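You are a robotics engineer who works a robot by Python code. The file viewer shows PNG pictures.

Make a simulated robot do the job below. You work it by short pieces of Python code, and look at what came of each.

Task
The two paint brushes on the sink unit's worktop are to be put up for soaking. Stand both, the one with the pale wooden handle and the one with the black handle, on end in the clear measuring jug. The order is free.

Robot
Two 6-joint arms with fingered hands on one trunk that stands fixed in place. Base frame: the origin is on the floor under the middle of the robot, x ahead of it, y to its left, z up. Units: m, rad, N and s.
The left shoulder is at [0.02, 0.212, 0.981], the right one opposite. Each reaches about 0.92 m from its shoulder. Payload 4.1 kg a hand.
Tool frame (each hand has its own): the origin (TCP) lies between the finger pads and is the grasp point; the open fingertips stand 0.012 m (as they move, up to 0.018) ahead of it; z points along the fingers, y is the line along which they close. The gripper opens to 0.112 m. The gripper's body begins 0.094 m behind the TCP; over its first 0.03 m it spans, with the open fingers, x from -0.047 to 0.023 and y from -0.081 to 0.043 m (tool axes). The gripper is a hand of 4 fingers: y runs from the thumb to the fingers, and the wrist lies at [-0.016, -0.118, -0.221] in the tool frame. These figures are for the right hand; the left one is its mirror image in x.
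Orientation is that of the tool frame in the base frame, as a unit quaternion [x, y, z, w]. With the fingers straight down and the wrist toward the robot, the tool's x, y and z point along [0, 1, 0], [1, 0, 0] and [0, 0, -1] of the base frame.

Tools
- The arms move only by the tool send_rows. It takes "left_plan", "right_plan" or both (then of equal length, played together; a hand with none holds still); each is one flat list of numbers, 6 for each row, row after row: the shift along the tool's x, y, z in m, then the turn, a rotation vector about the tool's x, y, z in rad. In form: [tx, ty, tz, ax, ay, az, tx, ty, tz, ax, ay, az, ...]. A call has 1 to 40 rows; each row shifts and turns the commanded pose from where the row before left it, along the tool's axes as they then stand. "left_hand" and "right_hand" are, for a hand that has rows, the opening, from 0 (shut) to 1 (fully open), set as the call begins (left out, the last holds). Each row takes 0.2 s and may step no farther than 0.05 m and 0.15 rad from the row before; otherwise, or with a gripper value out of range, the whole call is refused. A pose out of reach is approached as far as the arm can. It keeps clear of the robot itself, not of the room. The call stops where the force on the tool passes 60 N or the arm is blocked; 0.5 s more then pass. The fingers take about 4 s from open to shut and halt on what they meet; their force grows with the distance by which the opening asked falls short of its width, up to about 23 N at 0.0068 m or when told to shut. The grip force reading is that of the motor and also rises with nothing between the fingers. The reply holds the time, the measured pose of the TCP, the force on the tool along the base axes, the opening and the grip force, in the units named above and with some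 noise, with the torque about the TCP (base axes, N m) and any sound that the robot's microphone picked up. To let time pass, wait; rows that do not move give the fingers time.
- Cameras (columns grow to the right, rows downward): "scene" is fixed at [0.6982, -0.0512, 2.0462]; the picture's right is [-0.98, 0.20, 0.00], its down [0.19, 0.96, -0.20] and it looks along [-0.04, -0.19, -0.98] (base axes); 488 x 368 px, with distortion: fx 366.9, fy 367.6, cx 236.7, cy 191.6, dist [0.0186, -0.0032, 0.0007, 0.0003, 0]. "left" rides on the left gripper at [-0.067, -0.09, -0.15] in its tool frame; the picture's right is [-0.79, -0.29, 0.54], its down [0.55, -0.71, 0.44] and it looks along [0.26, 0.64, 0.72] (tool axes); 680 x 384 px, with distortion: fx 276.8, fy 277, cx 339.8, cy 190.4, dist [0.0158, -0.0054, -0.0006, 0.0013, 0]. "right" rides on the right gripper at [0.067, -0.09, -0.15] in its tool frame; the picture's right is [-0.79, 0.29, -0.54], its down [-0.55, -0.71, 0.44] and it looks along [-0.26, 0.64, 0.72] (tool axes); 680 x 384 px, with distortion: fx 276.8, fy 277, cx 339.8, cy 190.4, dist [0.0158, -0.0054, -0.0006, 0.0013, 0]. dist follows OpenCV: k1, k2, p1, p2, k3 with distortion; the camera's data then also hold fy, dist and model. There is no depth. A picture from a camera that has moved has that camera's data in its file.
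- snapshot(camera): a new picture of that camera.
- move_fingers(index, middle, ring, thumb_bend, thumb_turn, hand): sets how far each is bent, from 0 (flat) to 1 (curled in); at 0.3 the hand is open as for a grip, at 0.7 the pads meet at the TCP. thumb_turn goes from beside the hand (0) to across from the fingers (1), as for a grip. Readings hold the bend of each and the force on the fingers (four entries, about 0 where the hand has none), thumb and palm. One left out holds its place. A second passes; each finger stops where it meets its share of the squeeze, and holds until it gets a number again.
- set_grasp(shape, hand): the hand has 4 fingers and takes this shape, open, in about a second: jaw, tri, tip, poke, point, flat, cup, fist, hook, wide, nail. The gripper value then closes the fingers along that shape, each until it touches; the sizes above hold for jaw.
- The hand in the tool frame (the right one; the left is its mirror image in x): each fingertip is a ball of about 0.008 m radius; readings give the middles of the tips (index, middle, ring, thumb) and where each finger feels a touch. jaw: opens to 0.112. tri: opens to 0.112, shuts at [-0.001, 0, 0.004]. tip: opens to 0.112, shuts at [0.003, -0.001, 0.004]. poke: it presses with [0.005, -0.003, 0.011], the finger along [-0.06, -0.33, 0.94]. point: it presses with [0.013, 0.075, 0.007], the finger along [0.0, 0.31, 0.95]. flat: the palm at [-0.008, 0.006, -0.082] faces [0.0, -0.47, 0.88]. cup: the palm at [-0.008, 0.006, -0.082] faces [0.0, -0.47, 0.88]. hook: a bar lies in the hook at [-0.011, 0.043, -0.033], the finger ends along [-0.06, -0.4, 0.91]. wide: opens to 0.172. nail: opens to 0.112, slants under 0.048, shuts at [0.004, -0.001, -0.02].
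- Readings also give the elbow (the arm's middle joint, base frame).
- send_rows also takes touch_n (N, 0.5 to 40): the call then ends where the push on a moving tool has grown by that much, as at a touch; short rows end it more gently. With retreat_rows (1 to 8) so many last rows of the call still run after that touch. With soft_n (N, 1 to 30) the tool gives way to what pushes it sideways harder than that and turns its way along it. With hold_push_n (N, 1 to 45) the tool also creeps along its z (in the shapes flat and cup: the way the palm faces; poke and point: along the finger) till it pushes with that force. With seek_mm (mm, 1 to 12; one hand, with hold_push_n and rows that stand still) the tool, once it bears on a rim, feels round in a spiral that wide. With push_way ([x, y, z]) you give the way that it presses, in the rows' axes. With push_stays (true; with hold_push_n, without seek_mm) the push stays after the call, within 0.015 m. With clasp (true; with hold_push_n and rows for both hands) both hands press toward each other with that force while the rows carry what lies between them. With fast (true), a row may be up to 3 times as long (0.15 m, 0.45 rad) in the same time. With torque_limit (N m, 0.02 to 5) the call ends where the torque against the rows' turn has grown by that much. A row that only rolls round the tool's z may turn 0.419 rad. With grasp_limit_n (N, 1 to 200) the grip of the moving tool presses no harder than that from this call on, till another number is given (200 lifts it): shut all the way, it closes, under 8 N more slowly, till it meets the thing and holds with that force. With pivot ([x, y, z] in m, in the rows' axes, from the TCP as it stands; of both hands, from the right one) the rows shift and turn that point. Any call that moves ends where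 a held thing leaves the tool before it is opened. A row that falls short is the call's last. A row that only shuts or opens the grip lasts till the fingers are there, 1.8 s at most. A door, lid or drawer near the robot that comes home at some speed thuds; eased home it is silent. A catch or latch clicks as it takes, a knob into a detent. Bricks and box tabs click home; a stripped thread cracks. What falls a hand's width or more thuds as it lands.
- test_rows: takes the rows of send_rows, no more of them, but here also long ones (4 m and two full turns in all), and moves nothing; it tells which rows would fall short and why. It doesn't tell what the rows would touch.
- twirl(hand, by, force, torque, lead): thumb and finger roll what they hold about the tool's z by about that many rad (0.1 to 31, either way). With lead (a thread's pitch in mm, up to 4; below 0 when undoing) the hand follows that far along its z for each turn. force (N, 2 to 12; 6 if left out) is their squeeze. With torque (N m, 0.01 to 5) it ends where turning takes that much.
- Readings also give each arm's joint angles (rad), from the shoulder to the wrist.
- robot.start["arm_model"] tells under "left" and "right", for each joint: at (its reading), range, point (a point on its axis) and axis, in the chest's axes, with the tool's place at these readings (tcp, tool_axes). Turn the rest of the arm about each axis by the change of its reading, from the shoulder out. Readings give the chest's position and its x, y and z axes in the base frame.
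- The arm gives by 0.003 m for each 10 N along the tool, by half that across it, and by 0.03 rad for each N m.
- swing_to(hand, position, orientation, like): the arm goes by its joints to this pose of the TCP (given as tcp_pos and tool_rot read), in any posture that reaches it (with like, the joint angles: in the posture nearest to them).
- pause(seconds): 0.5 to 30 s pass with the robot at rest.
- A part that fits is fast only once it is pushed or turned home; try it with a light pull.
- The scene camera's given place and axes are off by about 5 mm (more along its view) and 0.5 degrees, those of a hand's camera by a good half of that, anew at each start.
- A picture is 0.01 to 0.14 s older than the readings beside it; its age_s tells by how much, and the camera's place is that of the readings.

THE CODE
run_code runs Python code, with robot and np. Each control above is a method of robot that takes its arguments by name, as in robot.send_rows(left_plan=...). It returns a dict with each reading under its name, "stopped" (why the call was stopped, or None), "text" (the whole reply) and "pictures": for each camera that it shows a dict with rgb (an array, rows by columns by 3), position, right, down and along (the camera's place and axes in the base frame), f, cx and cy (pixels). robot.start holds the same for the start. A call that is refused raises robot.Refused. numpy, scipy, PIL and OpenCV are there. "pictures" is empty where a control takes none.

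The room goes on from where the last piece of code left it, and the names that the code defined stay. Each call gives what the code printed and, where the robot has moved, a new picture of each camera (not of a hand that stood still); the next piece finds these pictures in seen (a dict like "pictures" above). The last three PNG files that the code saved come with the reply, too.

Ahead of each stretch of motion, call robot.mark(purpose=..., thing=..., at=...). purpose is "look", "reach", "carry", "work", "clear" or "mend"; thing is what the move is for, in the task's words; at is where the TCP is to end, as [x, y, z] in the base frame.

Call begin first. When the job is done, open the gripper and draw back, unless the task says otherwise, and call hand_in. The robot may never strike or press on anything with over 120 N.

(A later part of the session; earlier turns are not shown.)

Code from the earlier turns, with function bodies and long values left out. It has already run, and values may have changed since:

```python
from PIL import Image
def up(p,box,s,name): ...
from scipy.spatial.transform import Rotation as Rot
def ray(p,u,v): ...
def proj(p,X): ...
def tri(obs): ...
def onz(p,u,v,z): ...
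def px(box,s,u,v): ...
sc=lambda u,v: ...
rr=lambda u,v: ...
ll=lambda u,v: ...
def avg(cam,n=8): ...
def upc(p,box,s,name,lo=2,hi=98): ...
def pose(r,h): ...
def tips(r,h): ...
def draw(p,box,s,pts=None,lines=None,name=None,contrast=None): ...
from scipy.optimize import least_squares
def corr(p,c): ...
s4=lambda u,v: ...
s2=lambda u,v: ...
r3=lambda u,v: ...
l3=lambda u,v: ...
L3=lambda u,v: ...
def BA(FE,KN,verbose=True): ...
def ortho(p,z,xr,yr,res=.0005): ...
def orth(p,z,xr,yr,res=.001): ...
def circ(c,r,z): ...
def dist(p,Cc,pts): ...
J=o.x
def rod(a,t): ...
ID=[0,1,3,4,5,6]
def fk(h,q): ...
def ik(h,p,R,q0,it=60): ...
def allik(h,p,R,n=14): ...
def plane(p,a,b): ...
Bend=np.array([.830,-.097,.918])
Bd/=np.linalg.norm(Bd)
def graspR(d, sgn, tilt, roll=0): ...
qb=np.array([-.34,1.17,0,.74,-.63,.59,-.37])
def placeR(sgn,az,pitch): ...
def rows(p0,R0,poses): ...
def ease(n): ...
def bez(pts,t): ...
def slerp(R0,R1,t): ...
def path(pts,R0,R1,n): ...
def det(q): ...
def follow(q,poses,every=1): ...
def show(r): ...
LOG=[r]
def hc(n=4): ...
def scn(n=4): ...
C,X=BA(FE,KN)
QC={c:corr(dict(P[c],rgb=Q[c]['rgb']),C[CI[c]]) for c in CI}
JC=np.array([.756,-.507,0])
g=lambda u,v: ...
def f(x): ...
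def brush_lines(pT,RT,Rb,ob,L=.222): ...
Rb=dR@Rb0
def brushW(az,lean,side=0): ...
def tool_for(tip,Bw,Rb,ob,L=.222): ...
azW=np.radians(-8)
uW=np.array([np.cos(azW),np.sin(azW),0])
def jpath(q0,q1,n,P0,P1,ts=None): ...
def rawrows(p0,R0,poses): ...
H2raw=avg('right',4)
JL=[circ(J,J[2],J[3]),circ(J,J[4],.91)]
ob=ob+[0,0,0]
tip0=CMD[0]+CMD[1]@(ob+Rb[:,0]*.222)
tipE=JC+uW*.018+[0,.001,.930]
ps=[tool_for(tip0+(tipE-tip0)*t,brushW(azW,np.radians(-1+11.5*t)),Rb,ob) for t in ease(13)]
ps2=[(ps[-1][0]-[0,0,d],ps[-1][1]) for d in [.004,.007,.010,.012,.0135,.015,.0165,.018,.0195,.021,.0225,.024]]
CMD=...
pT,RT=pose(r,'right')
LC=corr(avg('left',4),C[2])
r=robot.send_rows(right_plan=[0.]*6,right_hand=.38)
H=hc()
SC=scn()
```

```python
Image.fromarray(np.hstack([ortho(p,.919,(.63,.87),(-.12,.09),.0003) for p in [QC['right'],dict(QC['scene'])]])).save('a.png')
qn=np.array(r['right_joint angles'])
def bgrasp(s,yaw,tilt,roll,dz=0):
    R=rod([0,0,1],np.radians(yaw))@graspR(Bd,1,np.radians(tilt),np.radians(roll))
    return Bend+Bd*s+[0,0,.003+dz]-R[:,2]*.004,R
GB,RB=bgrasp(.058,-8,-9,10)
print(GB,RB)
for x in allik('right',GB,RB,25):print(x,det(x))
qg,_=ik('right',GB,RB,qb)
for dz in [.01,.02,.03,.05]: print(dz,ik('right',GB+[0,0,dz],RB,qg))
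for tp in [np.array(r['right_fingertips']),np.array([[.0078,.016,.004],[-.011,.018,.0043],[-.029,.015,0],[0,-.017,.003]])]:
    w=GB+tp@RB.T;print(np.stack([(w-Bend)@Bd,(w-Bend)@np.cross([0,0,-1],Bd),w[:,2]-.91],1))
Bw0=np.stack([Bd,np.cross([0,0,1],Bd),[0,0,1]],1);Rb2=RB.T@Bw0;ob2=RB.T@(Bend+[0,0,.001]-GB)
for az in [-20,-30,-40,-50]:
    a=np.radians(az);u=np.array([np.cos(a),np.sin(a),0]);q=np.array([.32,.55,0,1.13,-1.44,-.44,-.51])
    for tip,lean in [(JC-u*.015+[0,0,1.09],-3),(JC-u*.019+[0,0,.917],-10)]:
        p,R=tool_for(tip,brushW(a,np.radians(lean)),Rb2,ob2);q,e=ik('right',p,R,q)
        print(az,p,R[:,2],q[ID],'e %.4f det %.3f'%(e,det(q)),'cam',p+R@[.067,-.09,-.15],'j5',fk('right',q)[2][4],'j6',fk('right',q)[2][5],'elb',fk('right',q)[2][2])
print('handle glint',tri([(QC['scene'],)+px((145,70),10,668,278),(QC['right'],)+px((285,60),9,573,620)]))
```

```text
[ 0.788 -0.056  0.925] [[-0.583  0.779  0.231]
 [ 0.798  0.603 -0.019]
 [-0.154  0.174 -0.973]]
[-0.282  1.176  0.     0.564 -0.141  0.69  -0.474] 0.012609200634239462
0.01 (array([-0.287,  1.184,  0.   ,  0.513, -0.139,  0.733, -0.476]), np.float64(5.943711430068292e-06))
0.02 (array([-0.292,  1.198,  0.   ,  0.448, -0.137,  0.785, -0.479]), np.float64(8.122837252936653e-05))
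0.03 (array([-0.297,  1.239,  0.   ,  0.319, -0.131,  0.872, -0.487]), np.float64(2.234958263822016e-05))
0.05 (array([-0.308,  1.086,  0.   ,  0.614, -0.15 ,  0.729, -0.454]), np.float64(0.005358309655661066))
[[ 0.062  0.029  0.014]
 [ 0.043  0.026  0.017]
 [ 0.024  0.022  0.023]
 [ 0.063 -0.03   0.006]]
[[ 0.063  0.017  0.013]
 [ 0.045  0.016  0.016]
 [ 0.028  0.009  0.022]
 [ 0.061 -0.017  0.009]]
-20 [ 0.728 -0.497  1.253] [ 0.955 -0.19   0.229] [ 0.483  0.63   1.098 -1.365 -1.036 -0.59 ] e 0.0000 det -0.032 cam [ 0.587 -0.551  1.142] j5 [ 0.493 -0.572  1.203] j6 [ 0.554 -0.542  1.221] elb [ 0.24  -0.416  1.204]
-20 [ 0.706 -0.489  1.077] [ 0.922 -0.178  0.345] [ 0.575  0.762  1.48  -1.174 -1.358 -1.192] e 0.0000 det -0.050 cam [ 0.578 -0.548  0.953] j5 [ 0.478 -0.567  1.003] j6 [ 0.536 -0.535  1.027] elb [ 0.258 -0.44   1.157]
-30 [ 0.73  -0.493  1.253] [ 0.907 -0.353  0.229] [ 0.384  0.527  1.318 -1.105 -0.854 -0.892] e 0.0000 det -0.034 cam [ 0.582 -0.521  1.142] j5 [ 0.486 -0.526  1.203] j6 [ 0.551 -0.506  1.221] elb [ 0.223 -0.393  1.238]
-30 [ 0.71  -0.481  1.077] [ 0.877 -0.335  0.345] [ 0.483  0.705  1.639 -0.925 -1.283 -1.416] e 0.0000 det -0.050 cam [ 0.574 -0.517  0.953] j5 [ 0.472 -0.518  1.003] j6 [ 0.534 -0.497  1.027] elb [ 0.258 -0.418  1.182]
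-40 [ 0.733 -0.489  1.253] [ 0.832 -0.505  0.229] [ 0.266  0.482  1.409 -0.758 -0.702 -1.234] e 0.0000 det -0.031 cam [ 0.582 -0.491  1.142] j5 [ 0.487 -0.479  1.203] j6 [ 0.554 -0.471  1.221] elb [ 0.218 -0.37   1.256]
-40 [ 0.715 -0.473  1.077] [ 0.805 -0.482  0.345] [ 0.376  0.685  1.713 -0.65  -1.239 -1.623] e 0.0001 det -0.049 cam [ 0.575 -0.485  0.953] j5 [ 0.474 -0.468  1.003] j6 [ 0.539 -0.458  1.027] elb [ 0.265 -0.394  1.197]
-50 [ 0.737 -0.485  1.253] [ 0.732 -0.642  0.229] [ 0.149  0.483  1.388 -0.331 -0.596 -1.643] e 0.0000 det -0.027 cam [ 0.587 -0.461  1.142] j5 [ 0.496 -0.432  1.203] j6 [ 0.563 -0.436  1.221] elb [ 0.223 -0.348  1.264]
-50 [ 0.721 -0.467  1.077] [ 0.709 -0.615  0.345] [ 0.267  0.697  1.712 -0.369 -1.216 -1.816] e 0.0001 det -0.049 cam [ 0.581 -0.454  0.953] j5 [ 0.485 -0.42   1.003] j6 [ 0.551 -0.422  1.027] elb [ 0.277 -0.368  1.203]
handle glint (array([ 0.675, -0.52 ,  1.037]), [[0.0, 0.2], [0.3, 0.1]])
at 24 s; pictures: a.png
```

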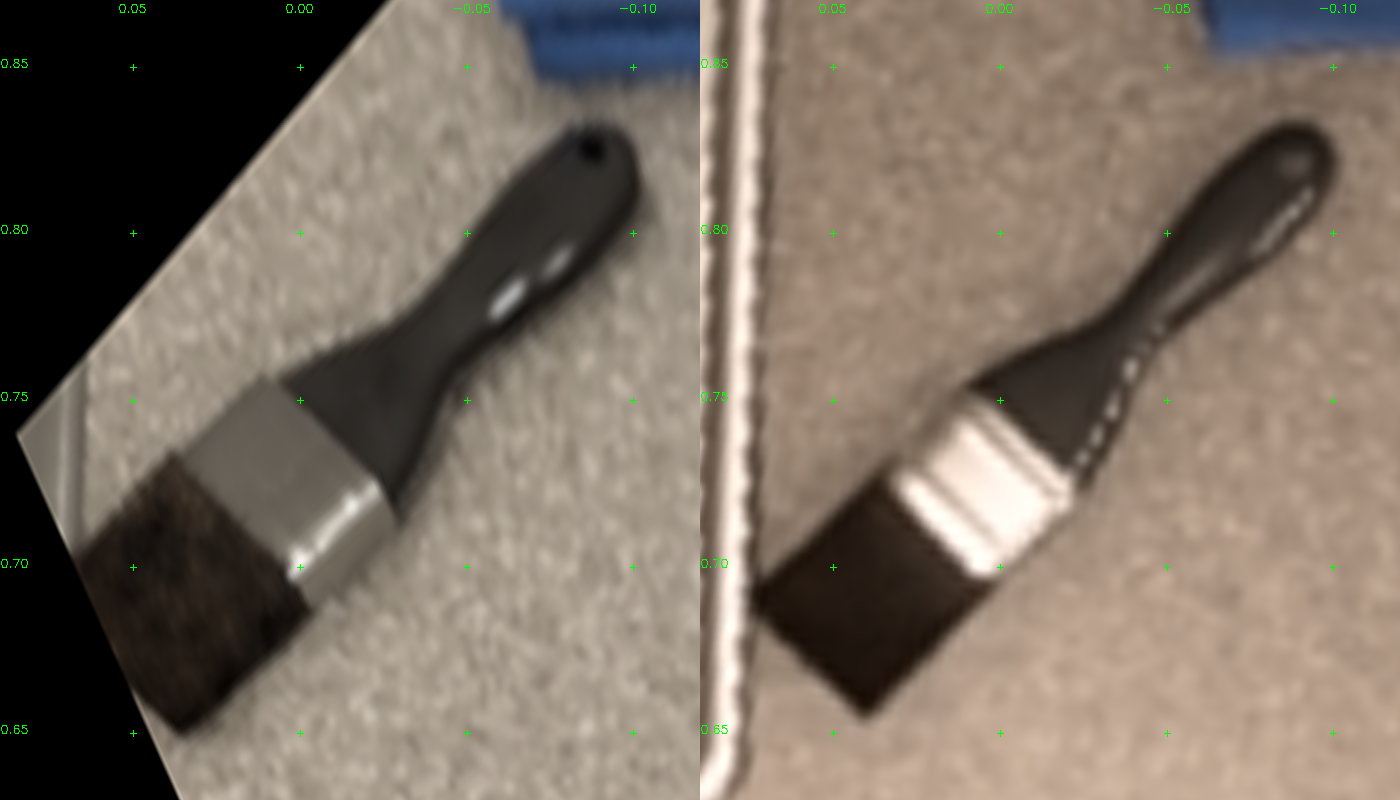

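```python
Bend=np.array([.829,-.097,.918]);Bd=np.array([.672-.829,.057+.097,0]);Bd/=np.linalg.norm(Bd)
GB,RB=bgrasp(.058,-8,-9,8.5,-.001);qg,e=ik('right',GB,RB,qb);print(GB,qg,e)
PB,RPB=bgrasp(.058,-8,-12,12,.036);qp,e=ik('right',PB,RPB,qg);print(PB,qp,e)
def hand_spheres(tp):
    tp=np.array(tp);Sx=[]
    def seg(a,b,r0,r1,n=6):
        for t in np.linspace(0,1,n):Sx.append([*(np.array(a)*(1-t)+np.array(b)*t),r0*(1-t)+r1*t])
    for t,x in zip(tp[:3],[.012,-.012,-.036]):
        k=[(x+t[0])/2,t[1]+.022,-.04];seg(t,k,.008,.011);seg(k,[x,.045,-.082],.011,.013)
    k=[0,tp[3][1]-.003,-.025];seg(tp[3],k,.009,.012);seg(k,[0,-.03,-.06],.012,.014);seg([0,-.03,-.06],[0,-.015,-.095],.014,.02)
    for x in [.008,-.012,-.034]:seg([x,.04,-.09],[x*.7,-.045,-.14],.017,.02)
    seg([-.012,-.05,-.15],[-.016,-.118,-.221],.035,.05);seg([.067,-.09,-.155],[.072,-.10,-.167],.022,.022,2)
    return np.array(Sx)
WH=np.array([np.array([.773,-.512,.917])+np.array([.062,-.008,.213])*t for t in np.linspace(0,1,25)])
OBS={'rim':(circ(J,J[2],J[3]),.002),'jughandle':(np.array([[.695,-.517,1.037],[.685,-.519,1.035],[.672,-.521,1.028],[.665,-.522,1.015],[.665,-.522,.99],[.667,-.522,.96]]),.009),'wood':(WH[14:],.010)}
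def clear(p,R,HS):
    W=p+HS[:,:3]@R.T;out={}
    for k,(Pn,rad) in OBS.items(): out[k]=round(float((np.linalg.norm(W[:,None]-Pn[None],axis=2)-HS[:,3:4]-rad).min()),3)
    m=(W[:,0]+HS[:,3]>.51);out['top']=round(float((W[m,2]-HS[m,3]).min()-.91),3) if m.any() else 1
    return out
def jbez(qs,ts,P0,P1):
    a0,B0,_,_=fk('right',qs[0]);a1,B1,_,_=fk('right',qs[-1]);out=[]
    for t in ts:
        a,B,_,_=fk('right',bez(qs,t))
        dp=(P0[0]-a0)*(1-t)+(P1[0]-a1)*t
        dr=Rot.from_matrix(P0[1]@B0.T).as_rotvec()*(1-t)+Rot.from_matrix(P1[1]@B1.T).as_rotvec()*t
        out.append((a+dp,(Rot.from_rotvec(dr)*Rot.from_matrix(B)).as_matrix()))
    return out
qv,e=ik('right',CMD[0]-uW*.07+[0,0,.09],CMD[1],qn);print(qv,e)
qv2,e=ik('right',PB+[-.07,-.03,.08],RPB,qp);print(qv2,e)
ps=jbez([qn,qv,qv2,qp],ease(30),CMD,(PB,RPB));HS=hand_spheres(r['right_fingertips'])
q=qn
for p,R in ps:
    q,e=ik('right',p,R,q);print(p,q[ID],'%.3f'%det(q),clear(p,R,HS))
dn=path([PB,GB-[0,0,.003]],RPB,RB,5)
print(robot.test_rows(right_plan=rows(*CMD,ps+dn))['text'])
```

```text
[ 0.787 -0.056  0.924] [-0.287  1.216  0.     0.47  -0.155  0.767 -0.466] 4.019601172830206e-06
[ 0.786 -0.056  0.961] [-0.31   1.089  0.     0.689 -0.229  0.607 -0.404] 1.8684546710190235e-06
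[ 0.093  0.581  0.     0.941  1.516 -0.728 -0.425] 4.999144555755466e-06
[-0.344  0.744  0.     1.133 -0.313  0.52  -0.295] 6.022399106781155e-06
[ 0.8   -0.514  1.103] [ 0.147  0.861  0.666  1.508 -0.674 -0.413] -0.023 {'rim': 0.011, 'jughandle': 0.035, 'wood': 0.017, 'top': 0.155}
[ 0.798 -0.513  1.108] [ 0.143  0.847  0.681  1.504 -0.674 -0.414] -0.024 {'rim': 0.018, 'jughandle': 0.041, 'wood': 0.019, 'top': 0.161}
[ 0.796 -0.51   1.115] [ 0.137  0.83   0.699  1.495 -0.671 -0.414] -0.024 {'rim': 0.025, 'jughandle': 0.048, 'wood': 0.02, 'top': 0.168}
[ 0.795 -0.505  1.123] [ 0.129  0.812  0.72   1.478 -0.663 -0.413] -0.024 {'rim': 0.034, 'jughandle': 0.055, 'wood': 0.02, 'top': 0.176}
[ 0.795 -0.497  1.132] [ 0.119  0.795  0.742  1.454 -0.649 -0.413] -0.024 {'rim': 0.044, 'jughandle': 0.063, 'wood': 0.02, 'top': 0.186}
[ 0.796 -0.487  1.141] [ 0.106  0.777  0.766  1.418 -0.629 -0.411] -0.024 {'rim': 0.055, 'jughandle': 0.074, 'wood': 0.021, 'top': 0.197}
[ 0.799 -0.473  1.151] [ 0.091  0.761  0.791  1.37  -0.6   -0.409] -0.023 {'rim': 0.066, 'jughandle': 0.086, 'wood': 0.024, 'top': 0.208}
[ 0.803 -0.455  1.161] [ 0.072  0.747  0.816  1.31  -0.562 -0.406] -0.022 {'rim': 0.075, 'jughandle': 0.1, 'wood': 0.03, 'top': 0.215}
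[ 0.808 -0.432  1.171] [ 0.051  0.735  0.842  1.238 -0.516 -0.402] -0.020 {'rim': 0.086, 'jughandle': 0.117, 'wood': 0.044, 'top': 0.218}
[ 0.813 -0.405  1.178] [ 0.028  0.727  0.866  1.154 -0.461 -0.398] -0.018 {'rim': 0.1, 'jughandle': 0.136, 'wood': 0.065, 'top': 0.221}
[ 0.819 -0.373  1.183] [ 0.002  0.722  0.888  1.06  -0.397 -0.393] -0.015 {'rim': 0.118, 'jughandle': 0.159, 'wood': 0.088, 'top': 0.223}
[ 0.823 -0.337  1.185] [-0.026  0.72   0.908  0.956 -0.327 -0.387] -0.012 {'rim': 0.138, 'jughandle': 0.183, 'wood': 0.116, 'top': 0.225}
[ 0.826 -0.298  1.181] [-0.055  0.723  0.925  0.845 -0.251 -0.382] -0.009 {'rim': 0.157, 'jughandle': 0.208, 'wood': 0.149, 'top': 0.227}
[ 0.826 -0.259  1.174] [-0.085  0.73   0.939  0.731 -0.171 -0.378] -0.005 {'rim': 0.177, 'jughandle': 0.232, 'wood': 0.183, 'top': 0.228}
[ 0.823 -0.221  1.161] [-0.114  0.741  0.946  0.625 -0.085 -0.386] -0.001 {'rim': 0.198, 'jughandle': 0.248, 'wood': 0.215, 'top': 0.221}
[ 0.818 -0.186  1.145] [-0.144  0.755  0.955  0.491 -0.005 -0.365] 0.002 {'rim': 0.219, 'jughandle': 0.26, 'wood': 0.247, 'top': 0.204}
[ 0.811 -0.155  1.126] [-0.172  0.773  0.955  0.377  0.078 -0.361] 0.005 {'rim': 0.232, 'jughandle': 0.271, 'wood': 0.279, 'top': 0.185}
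[ 0.804 -0.13   1.105] [-0.198  0.793  0.951  0.269  0.158 -0.359] 0.008 {'rim': 0.243, 'jughandle': 0.282, 'wood': 0.308, 'top': 0.165}
[ 0.796 -0.11   1.085] [-0.223  0.817  0.942  0.169  0.235 -0.358] 0.011 {'rim': 0.253, 'jughandle': 0.293, 'wood': 0.327, 'top': 0.145}
[ 0.789 -0.095  1.065] [-0.244  0.843  0.929  0.078  0.305 -0.359] 0.013 {'rim': 0.262, 'jughandle': 0.304, 'wood': 0.338, 'top': 0.127}
[ 0.784 -0.084  1.047] [-0.263  0.87   0.911 -0.001  0.368 -0.36 ] 0.014 {'rim': 0.271, 'jughandle': 0.314, 'wood': 0.346, 'top': 0.11}
[ 0.78  -0.077  1.03 ] [-0.278  0.899  0.89  -0.068  0.424 -0.362] 0.015 {'rim': 0.278, 'jughandle': 0.323, 'wood': 0.354, 'top': 0.096}
[ 0.778 -0.072  1.016] [-0.29   0.928  0.866 -0.123  0.471 -0.366] 0.016 {'rim': 0.285, 'jughandle': 0.33, 'wood': 0.36, 'top': 0.083}
[ 0.777 -0.068  1.004] [-0.299  0.956  0.839 -0.165  0.511 -0.371] 0.016 {'rim': 0.29, 'jughandle': 0.337, 'wood': 0.365, 'top': 0.072}
[ 0.777 -0.065  0.993] [-0.306  0.984  0.811 -0.195  0.542 -0.376] 0.016 {'rim': 0.293, 'jughandle': 0.341, 'wood': 0.369, 'top': 0.062}
[ 0.778 -0.062  0.984] [-0.31   1.011  0.783 -0.215  0.566 -0.382] 0.016 {'rim': 0.296, 'jughandle': 0.345, 'wood': 0.372, 'top': 0.054}
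[ 0.78  -0.06   0.976] [-0.311  1.035  0.755 -0.227  0.583 -0.388] 0.016 {'rim': 0.297, 'jughandle': 0.347, 'wood': 0.373, 'top': 0.047}
[ 0.782 -0.059  0.97 ] [-0.312  1.056  0.731 -0.231  0.594 -0.394] 0.015 {'rim': 0.298, 'jughandle': 0.348, 'wood': 0.374, 'top': 0.041}
[ 0.784 -0.057  0.965] [-0.311  1.074  0.708 -0.231  0.602 -0.399] 0.015 {'rim': 0.297, 'jughandle': 0.348, 'wood': 0.374, 'top': 0.036}
[ 0.786 -0.056  0.961] [-0.31   1.088  0.69  -0.229  0.606 -0.404] 0.014 {'rim': 0.297, 'jughandle': 0.348, 'wood': 0.373, 'top': 0.032}
Traceback (most recent call last):
  File "code22", line 37, in <module>
    print(robot.test_rows(right_plan=rows(*CMD,ps+dn))['text'])
                                     ~~~~^^^^^^^^^^^^
  File "code9", line 8, in rows
    assert np.linalg.norm(a[:,:3],axis=1).max()<.05 and np.linalg.norm(a[:,3:],axis=1).max()<.15,(np.linalg.norm(a[:,:3],axis=1).max(),np.linalg.norm(a[:,3:],axis=1).max())
           ^^^^^^^^^^^^^^^^^^^^^^^^^^^^^^^^^^^^^^^^^^^^^^^^^^^^^^^^^^^^^^^^^^^^^^^^^^^^^^^^^^^^^
AssertionError: (np.float64(0.04016434622156365), np.float64(0.16552388562255266))
at 24 s; pictures: none, as the robot has not moved
```

```python
qv,e=ik('right',CMD[0]-uW*.11+[0,0,.08],CMD[1],qn)
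ps=jbez([qn,qv,qv2,qp],ease(35),CMD,(PB,RPB))
cl=[clear(p,R,HS) for p,R in ps];print({k:min(c[k] for c in cl) for k in cl[0]})
T=robot.test_rows(right_plan=rows(*CMD,ps+dn))['text'];print(T)
if T.startswith('every row'):
    robot.mark(purpose='reach',thing='paint brush with the black handle',at=GB.tolist())
    r=robot.send_rows(right_plan=rows(*CMD,ps));CMD=ps[-1];show(r);LOG.append(r)
    H3raw=avg('right',4);H=corr(H3raw,C[1]);SC=scn();pT,RT=pose(r,'right')
    print('err',pT-CMD[0],np.degrees(Rot.from_matrix(RT@CMD[1].T).as_rotvec()))
    Bw0=np.stack([Bd,np.cross([0,0,1],Bd),[0,0,1]],1);BL=brush_lines(np.zeros(3),np.eye(3),Bw0,Bend+[0,0,.001])
    draw(H,(0,0,480,384),3,np.vstack([tips(r,'right'),GB+np.array(r['right_fingertips'])@RB.T]),BL,'a.png')
    draw(SC,(145,70,235,150),9,None,JL,'b.png')
    LC=corr(avg('left',4),C[2]);draw(LC,(280,0,520,220),5,tips(r,'right'),JL,'c.png')
```

```text
{'rim': 0.011, 'jughandle': 0.035, 'wood': 0.017, 'top': 0.032}
every row is in reach
right fingertips at the last pose, as now bent (base frame): [[0.806, -0.032, 0.92], [0.817, -0.048, 0.923], [0.829, -0.064, 0.929], [0.765, -0.075, 0.913]]
t 31.7
stopped None
right_tcp_pos [0.7866, -0.0572, 0.9618]
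right_tool_rot [0.447, 0.883, 0.047, 0.138]
right_contact_force [-0.2, -1.0, 0.0]
right_torque [-0.01, 0.01, 0.0]
right_grip_width 0.0414
right_gripper_force 0.1
right_bend [0.55, 0.55, 0.55, 0.55, 1.0]
right_finger forces [0.0, 0.1, 0.1, 0.0, 0.1, 0.0]
right_fingertips [[0.0086, 0.0287, 0.0044], [-0.0109, 0.0286, 0.0042], [-0.0312, 0.0286, 0.0017], [0.0004, -0.0303, 0.0038]]
right_joint angles [-0.309, 1.098, 0.0, 0.667, -0.225, 0.62, -0.408]
["right joints allow a turn about the tool's z of: [0.0, 0.0]"]
err [ 0.    -0.001  0.001] [0.028 0.147 0.015]
at 32 s; pictures: scene, right, a.png, b.png, c.png
```

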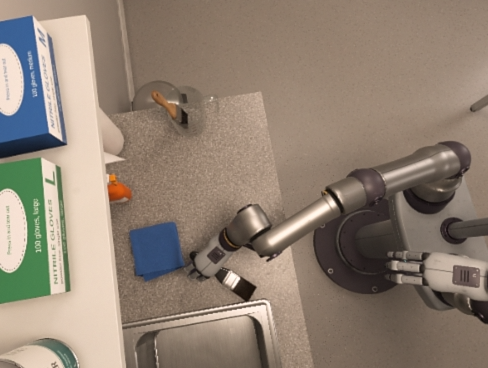

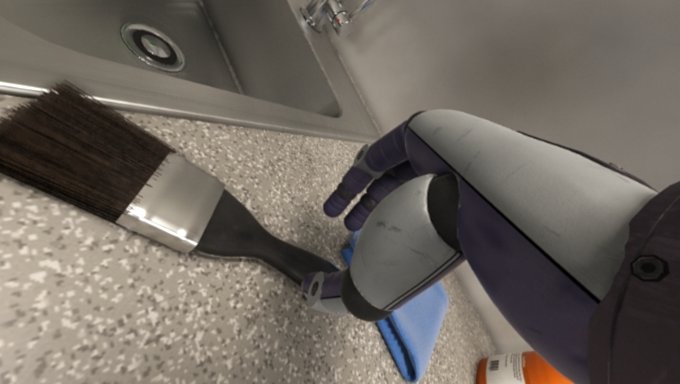

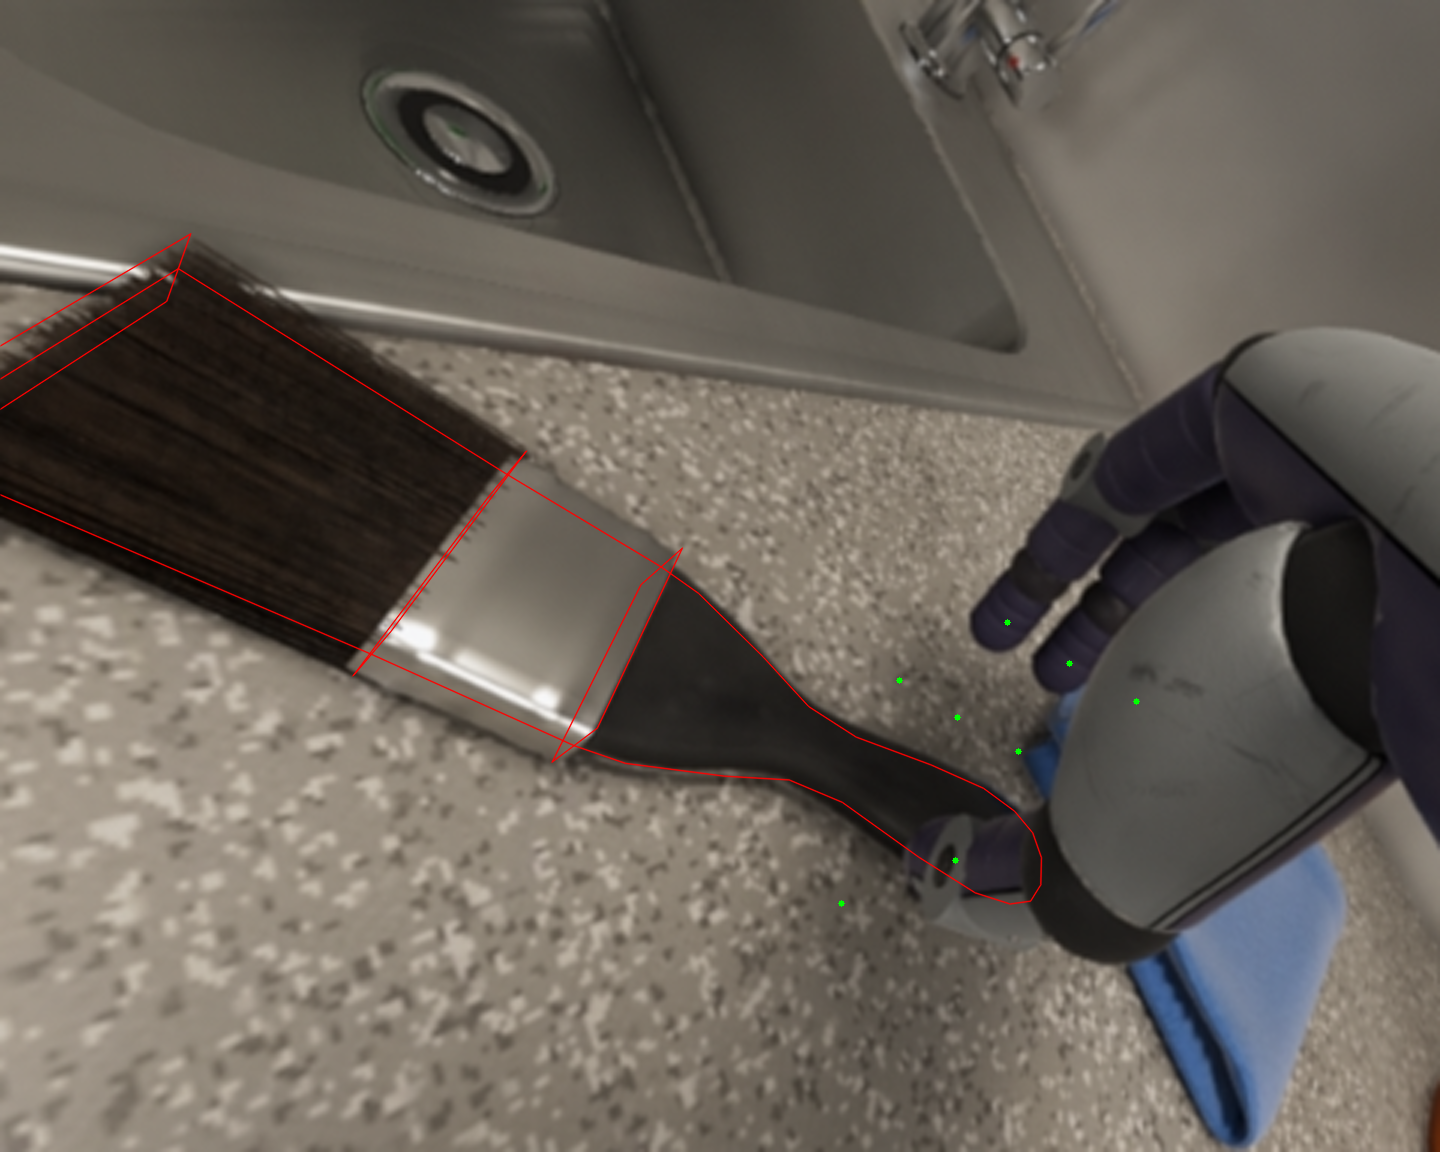

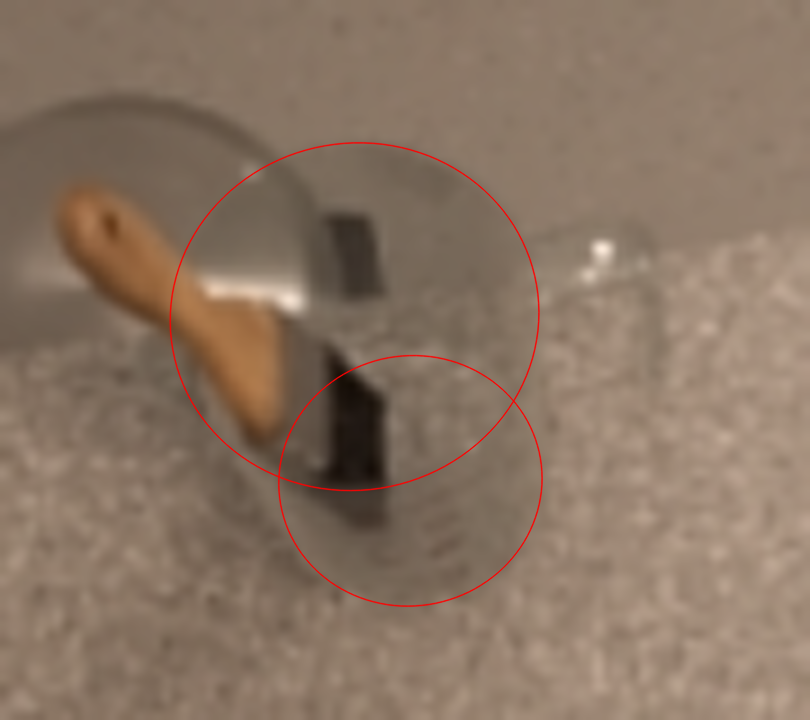

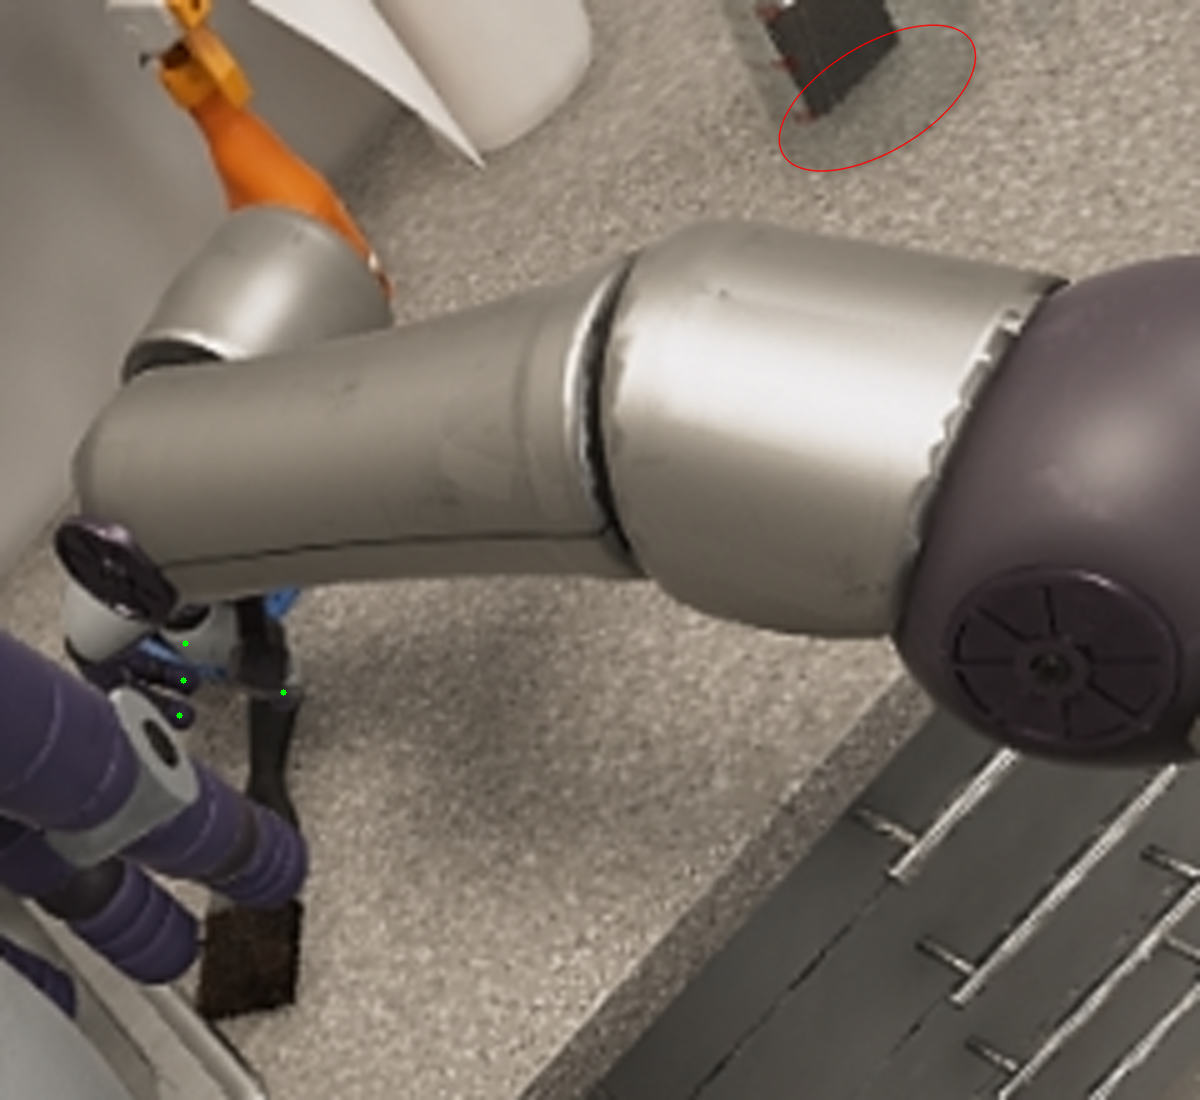

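```python
GB,RB=bgrasp(.058,-8,-9,8,-.001);GB=GB+[-.0005,0,0]
zs=[.956,.951,.946,.941,.937,.933,.930,.928,.9265,.9255,.9245,.9235,.9225,.9215]
ps=[]
for z in zs:
    t=min(1,(CMD[0][2]-z)/(CMD[0][2]-.928));ps.append((np.array([*(CMD[0][:2]+(GB[:2]-CMD[0][:2])*t),z]),slerp(CMD[1],RB,t)))
T=robot.test_rows(right_plan=rows(*CMD,ps))['text'];print(T)
if T.startswith('every row'):
    r=robot.send_rows(right_plan=rows(*CMD,ps),touch_n=2.5,right_hand=.31);show(r);LOG.append(r)
    CMD=(np.array([GB[0],GB[1],r['right_tcp_pos'][2]]),RB)
    H=hc();pT,RT=pose(r,'right')
    print('err',pT-CMD[0],np.degrees(Rot.from_matrix(RT@CMD[1].T).as_rotvec()))
    w=tips(r,'right');print(np.stack([(w-Bend)@Bd,(w-Bend)@np.cross([0,0,-1],Bd),w[:,2]-.91],1)*1000)
    draw(H,(120,100,480,384),4,tips(r,'right'),BL,'a.png')
```

```text
every row is in reach
right fingertips at the last pose, as now bent (base frame): [[0.805, -0.032, 0.92], [0.817, -0.048, 0.923], [0.828, -0.064, 0.929], [0.764, -0.075, 0.914]]
t 34.3
stopped stopped in row 10 (right hand): the force on the tool changed by as much as was asked; the commanded pose now lies on the row's line, as far along as the tool got
right_tcp_pos [0.7868, -0.0563, 0.928]
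right_tool_rot [0.446, 0.889, 0.026, 0.103]
right_contact_force [0.0, -0.1, -0.1]
right_torque [-0.01, 0.0, 0.03]
right_grip_width 0.0338
right_gripper_force 0.0
right_bend [0.58, 0.57, 0.58, 0.58, 1.0]
right_finger forces [0.0, 0.1, 0.1, 0.0, 0.7, 0.0]
right_fingertips [[0.0082, 0.0243, 0.0048], [-0.0115, 0.0253, 0.0042], [-0.0317, 0.025, -0.0002], [-0.0001, -0.0254, 0.0029]]
right_joint angles [-0.291, 1.251, 0.0, 0.374, -0.161, 0.838, -0.468]
['right_touch: [-, -, -, [0.0038, -0.0305, 0.0144]]', "right joints allow a turn about the tool's z of: [0.175, 0.0]", "stopped in row 10 (right hand): the force on the tool changed by as much as was asked; the commanded pose now lies on the row's line, as far along as the tool got"]
err [ 0.001 -0.     0.   ] [-0.267 -0.121 -0.232]
[[ 62.321  25.197  15.352]
 [ 43.107  22.906  19.225]
 [ 24.27   18.834  26.714]
 [ 61.594 -25.087  11.675]]
at 34 s; pictures: scene, right, a.png
```

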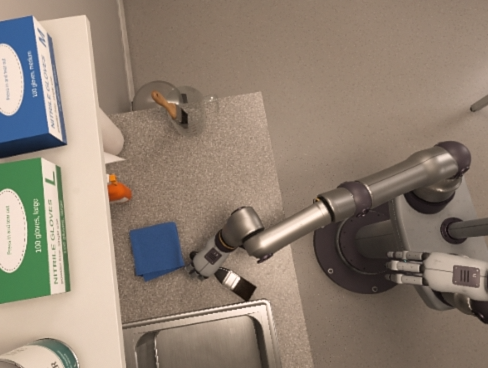

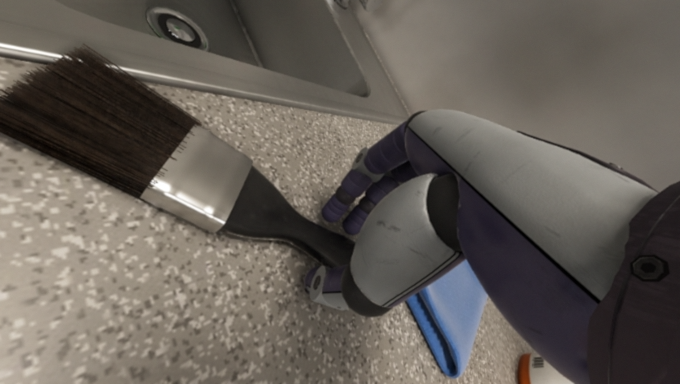

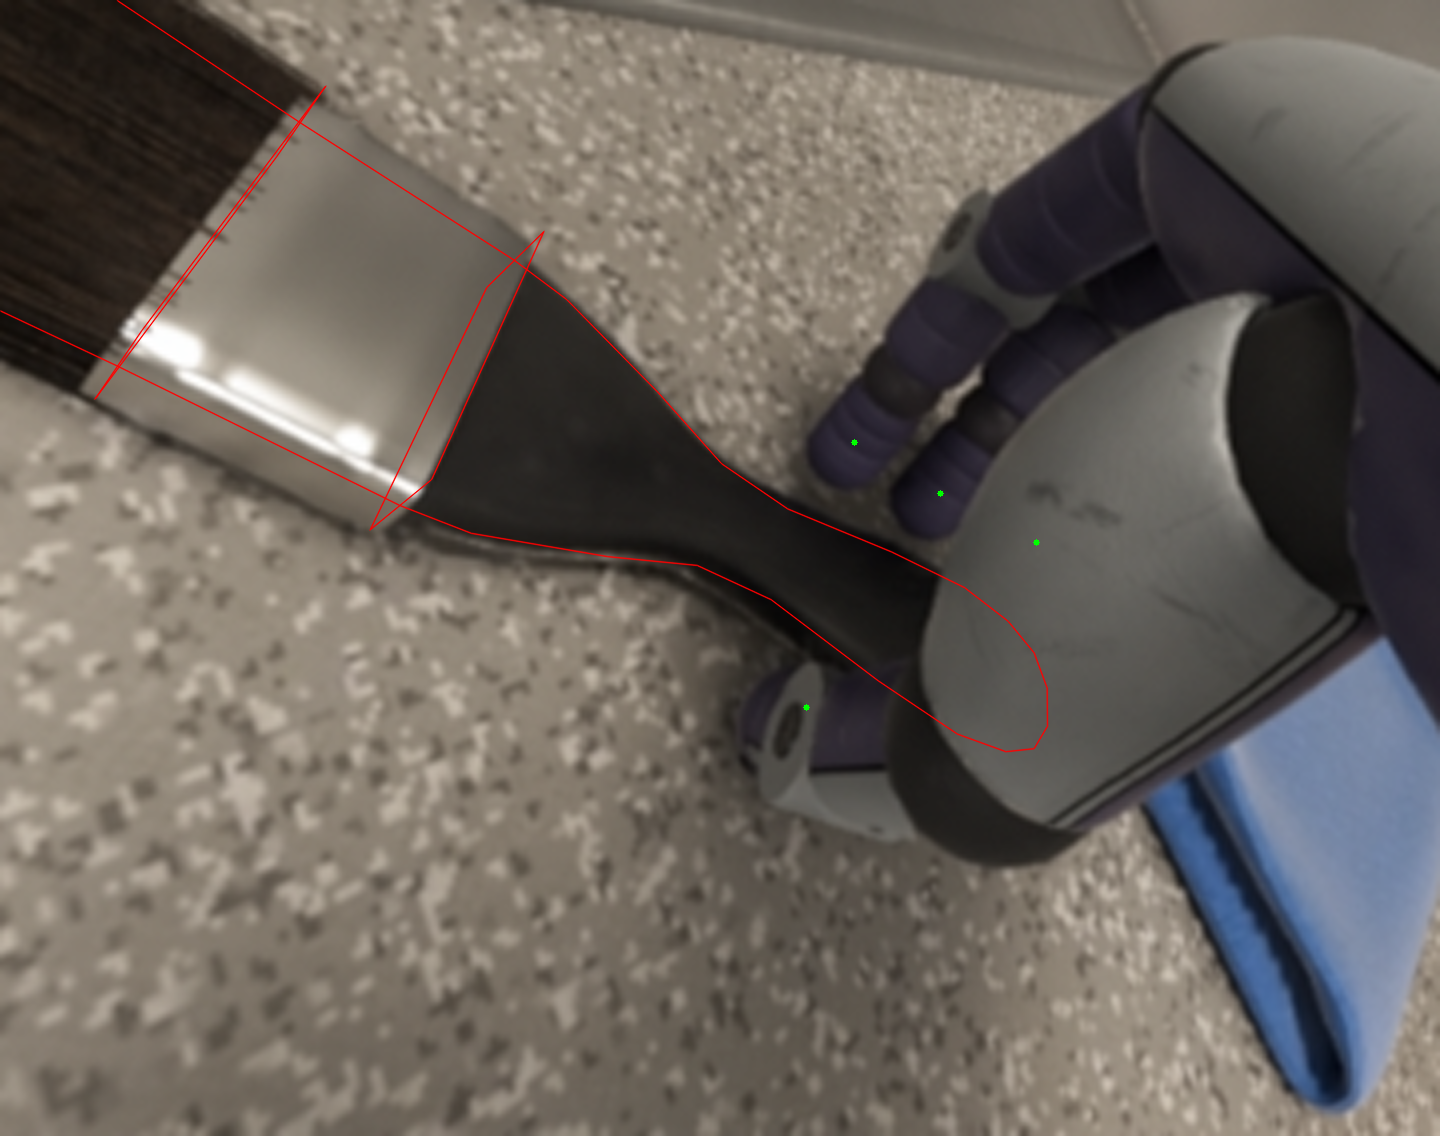

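```python
nail=np.array([.003,-.0305,.0130]);zn=(CMD[0]+CMD[1]@nail)[2];print(zn)
side=np.cross([0,0,-1],Bd);qn=np.array(r['right_joint angles']);a0,B0,_,_=fk('right',qn);off=a0-pT
tpc=np.array([[.0078,.0165,.0043],[-.011,.019,.0043],[-.029,.015,0],[0,-.0175,.003]])
def cand(sh,s,yaw,tilt,roll):
    p,R=bgrasp(s,yaw,tilt,roll);p=p-side*sh;p[2]=zn-(R@nail)[2];return p,R
for sh,s,yaw,tilt,roll in [(.008,.058,-9,-9,4),(.012,.058,-9,-9,3),(.012,.058,-10,-8,4),(.015,.058,-10,-8,3),(.015,.056,-11,-7,4),(.02,.056,-12,-6,3),(.025,.054,-14,-5,2.5)]:
    p,R=cand(sh,s,yaw,tilt,roll);q,e=ik('right',p+off,R,qn)
    print((sh,s,yaw,tilt,roll),p,'elbow %.2f e %.4f'%(q[3],e),((p+tpc@R.T)[:,2]-.91)*1000,robot.test_rows(right_plan=rawrows(*CMD,[(p,R)]))['text'].split('\n')[0])
```

```text
0.9105754933217017
(0.008, 0.058, -9, -9, 4) [ 0.781 -0.062  0.926] elbow 0.24 e 0.0483 [11.677 14.785 21.552 11.803] every row is in reach
(0.012, 0.058, -9, -9, 3) [ 0.779 -0.065  0.925] elbow 0.32 e 0.0130 [10.867 13.934 20.778 11.588] right hand would fall short: row 1 (row 1: the arm is stretched; short by 0.008 m and 0.07 rad; no clear posture reaches the last pose from here; it does with the tool turned by [0.157, -0.209, 0.035] rad about the base axes)
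(0.012, 0.058, -10, -8, 4) [ 0.779 -0.065  0.926] elbow 0.37 e 0.0119 [11.782 14.566 21.034 11.777] right hand would fall short: row 1 (row 1: the arm is stretched; short by 0.009 m and 0.07 rad; no clear posture reaches the last pose from here; it does with the tool turned by [0.157, -0.209, 0.035] rad about the base axes)
(0.015, 0.058, -10, -8, 3) [ 0.777 -0.067  0.925] elbow 0.31 e 0.0087 [10.972 13.715 20.26  11.562] right hand would fall short: row 1 (row 1: the arm is stretched; short by 0.012 m and 0.087 rad; no clear posture reaches the last pose from here; it does with the tool turned by [0.157, -0.209, 0.035] rad about the base axes)
(0.015, 0.056, -11, -7, 4) [ 0.778 -0.068  0.926] elbow 0.03 e 0.0029 [11.885 14.345 20.511 11.748] right hand would fall short: row 1 (row 1: the arm is stretched; short by 0.011 m and 0.07 rad; no clear posture reaches the last pose from here; it does with the tool turned by [0.14, -0.209, 0.035] rad about the base axes)
(0.02, 0.056, -12, -6, 3) [ 0.775 -0.072  0.925] elbow 0.63 e 0.0046 [11.175 13.268 19.208 11.501] right hand would fall short: row 1 (row 1: the arm is stretched; short by 0.009 m and 0.07 rad; no clear posture reaches the last pose from here; it does with the tool turned by [0.14, -0.209, 0.035] rad about the base axes)
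(0.025, 0.054, -14, -5, 2.5) [ 0.773 -0.077  0.925] elbow 0.49 e 0.0038 [10.866 12.612 18.285 11.356] right hand would fall short: row 1 (row 1: the arm is stretched; short by 0.011 m and 0.07 rad; no clear posture reaches the last pose from here; it does with the tool turned by [0.14, -0.227, 0.017] rad about the base axes)
at 34 s; pictures: scene
```

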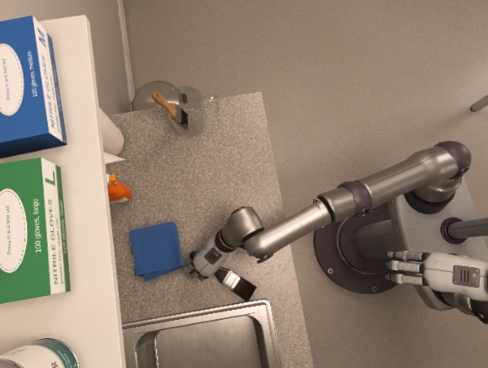

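```python
def minroll(sh,s,yaw,tilt,el):
    def f(x):
        q=np.array([x[0],x[1],0,el,x[2],x[3],x[4]]);a,B,_,_=fk('right',q);p,R=cand(sh,s,yaw,tilt,x[5])
        return np.concatenate([a-off-p,.3*Rot.from_matrix(R@B.T).as_rotvec()])
    return least_squares(f,[*qn[[0,1,4,5,6]],8]).x[5]
print(off,np.degrees(Rot.from_matrix(RT@B0.T).as_rotvec()))
for sh,s,yaw,tilt in [(0,.058,-8,-9),(.006,.058,-8,-9),(.008,.06,-9,-9),(.012,.06,-10,-9),(.015,.06,-11,-8),(.02,.058,-13,-7),(.03,.056,-15,-6),(.04,.054,-20,-4),(.05,.05,-25,-2),(.07,.045,-35,0)]:
    print((sh,s,yaw,tilt),[round(minroll(sh,s,yaw,tilt,el),1) for el in [.1,.2,.3,.4,.5]])
```

```text
[-0.    -0.001  0.   ] [ 0.014 -0.17  -0.056]
(0, 0.058, -8, -9) [np.float64(8.3), np.float64(7.8), np.float64(7.7), np.float64(8.1), np.float64(9.0)]
(0.006, 0.058, -8, -9) [np.float64(7.0), np.float64(6.4), np.float64(6.4), np.float64(6.8), np.float64(7.6)]
(0.008, 0.06, -9, -9) [np.float64(5.9), np.float64(5.4), np.float64(5.3), np.float64(5.6), np.float64(6.4)]
(0.012, 0.06, -10, -9) [np.float64(4.8), np.float64(4.3), np.float64(4.1), np.float64(4.5), np.float64(5.2)]
(0.015, 0.06, -11, -8) [np.float64(4.4), np.float64(3.9), np.float64(3.8), np.float64(4.1), np.float64(4.9)]
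(0.02, 0.058, -13, -7) [np.float64(3.8), np.float64(3.2), np.float64(3.1), np.float64(3.4), np.float64(4.1)]
(0.03, 0.056, -15, -6) [np.float64(2.1), np.float64(1.6), np.float64(1.4), np.float64(1.7), np.float64(2.4)]
(0.04, 0.054, -20, -4) [np.float64(0.3), np.float64(-0.3), np.float64(-0.4), np.float64(-0.2), np.float64(0.4)]
(0.05, 0.05, -25, -2) [np.float64(-1.3), np.float64(-1.8), np.float64(-2.0), np.float64(-1.8), np.float64(-1.2)]
(0.07, 0.045, -35, 0) [np.float64(-5.1), np.float64(-5.7), np.float64(-5.9), np.float64(-5.8), np.float64(-5.3)]
at 34 s; pictures: none, as the robot has not moved
```

```python
A=np.array([0,.058,-8,-9,8.2]);Bq=np.array([.030,.059,-16,-5,2.2]);print(minroll(*Bq[:4],.42))
ps=[cand(*(A+(Bq-A)*t)) for t in np.arange(1,8)/7]
T=robot.test_rows(right_plan=rows(*CMD,ps))['text'];print(T)
if T.startswith('every row'):
    robot.mark(purpose='reach',thing='paint brush with the black handle',at=ps[-1][0].tolist())
    r=robot.send_rows(right_plan=rows(*CMD,ps),touch_n=8);show(r);LOG.append(r)
    H=hc();SC=scn();pT,RT=pose(r,'right');CMD=ps[-1] if not r['stopped'] else (pT,RT)
    print('err',pT-CMD[0],np.degrees(Rot.from_matrix(RT@CMD[1].T).as_rotvec()))
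    w=tips(r,'right');print(np.stack([(w-Bend)@Bd,(w-Bend)@side,w[:,2]-.91],1)*1000)
    draw(H,(120,100,480,384),4,tips(r,'right'),BL,'a.png')
    Image.fromarray(np.hstack([ortho(p,.921,(.63,.87),(-.14,.09),.0003) for p in [H,SC]])).save('b.png')
```

```text
1.5305256680201542
every row is in reach
right fingertips at the last pose, as now bent (base frame): [[0.784, -0.059, 0.921], [0.794, -0.075, 0.923], [0.803, -0.092, 0.928], [0.744, -0.091, 0.921]]
t 36.3
stopped None
right_tcp_pos [0.766, -0.078, 0.9253]
right_tool_rot [0.505, 0.862, -0.005, 0.047]
right_contact_force [0.0, 0.3, 0.3]
right_torque [-0.01, 0.02, 0.01]
right_grip_width 0.0338
right_gripper_force 0.0
right_bend [0.58, 0.57, 0.58, 0.58, 1.0]
right_finger forces [0.1, 0.1, 0.0, 0.1, 0.4, 0.0]
right_fingertips [[0.0082, 0.0243, 0.0048], [-0.0115, 0.0253, 0.0042], [-0.0317, 0.025, -0.0002], [-0.0001, -0.0254, 0.0029]]
right_joint angles [-0.29, 1.203, 0.0, 0.457, -0.253, 0.901, -0.267]
['right_touch: [-, -, -, [0.0049, -0.0303, 0.0138]]', "right joints allow a turn about the tool's z of: [1.047, 0.0]"]
err [ 0.    -0.001  0.   ] [ 0.065  0.007 -0.182]
[[ 58.902  -4.866  10.76 ]
 [ 39.849  -9.448  13.091]
 [ 21.035 -15.468  19.198]
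 [ 64.988 -54.917  11.435]]
at 36 s; pictures: scene, right, a.png, b.png
```

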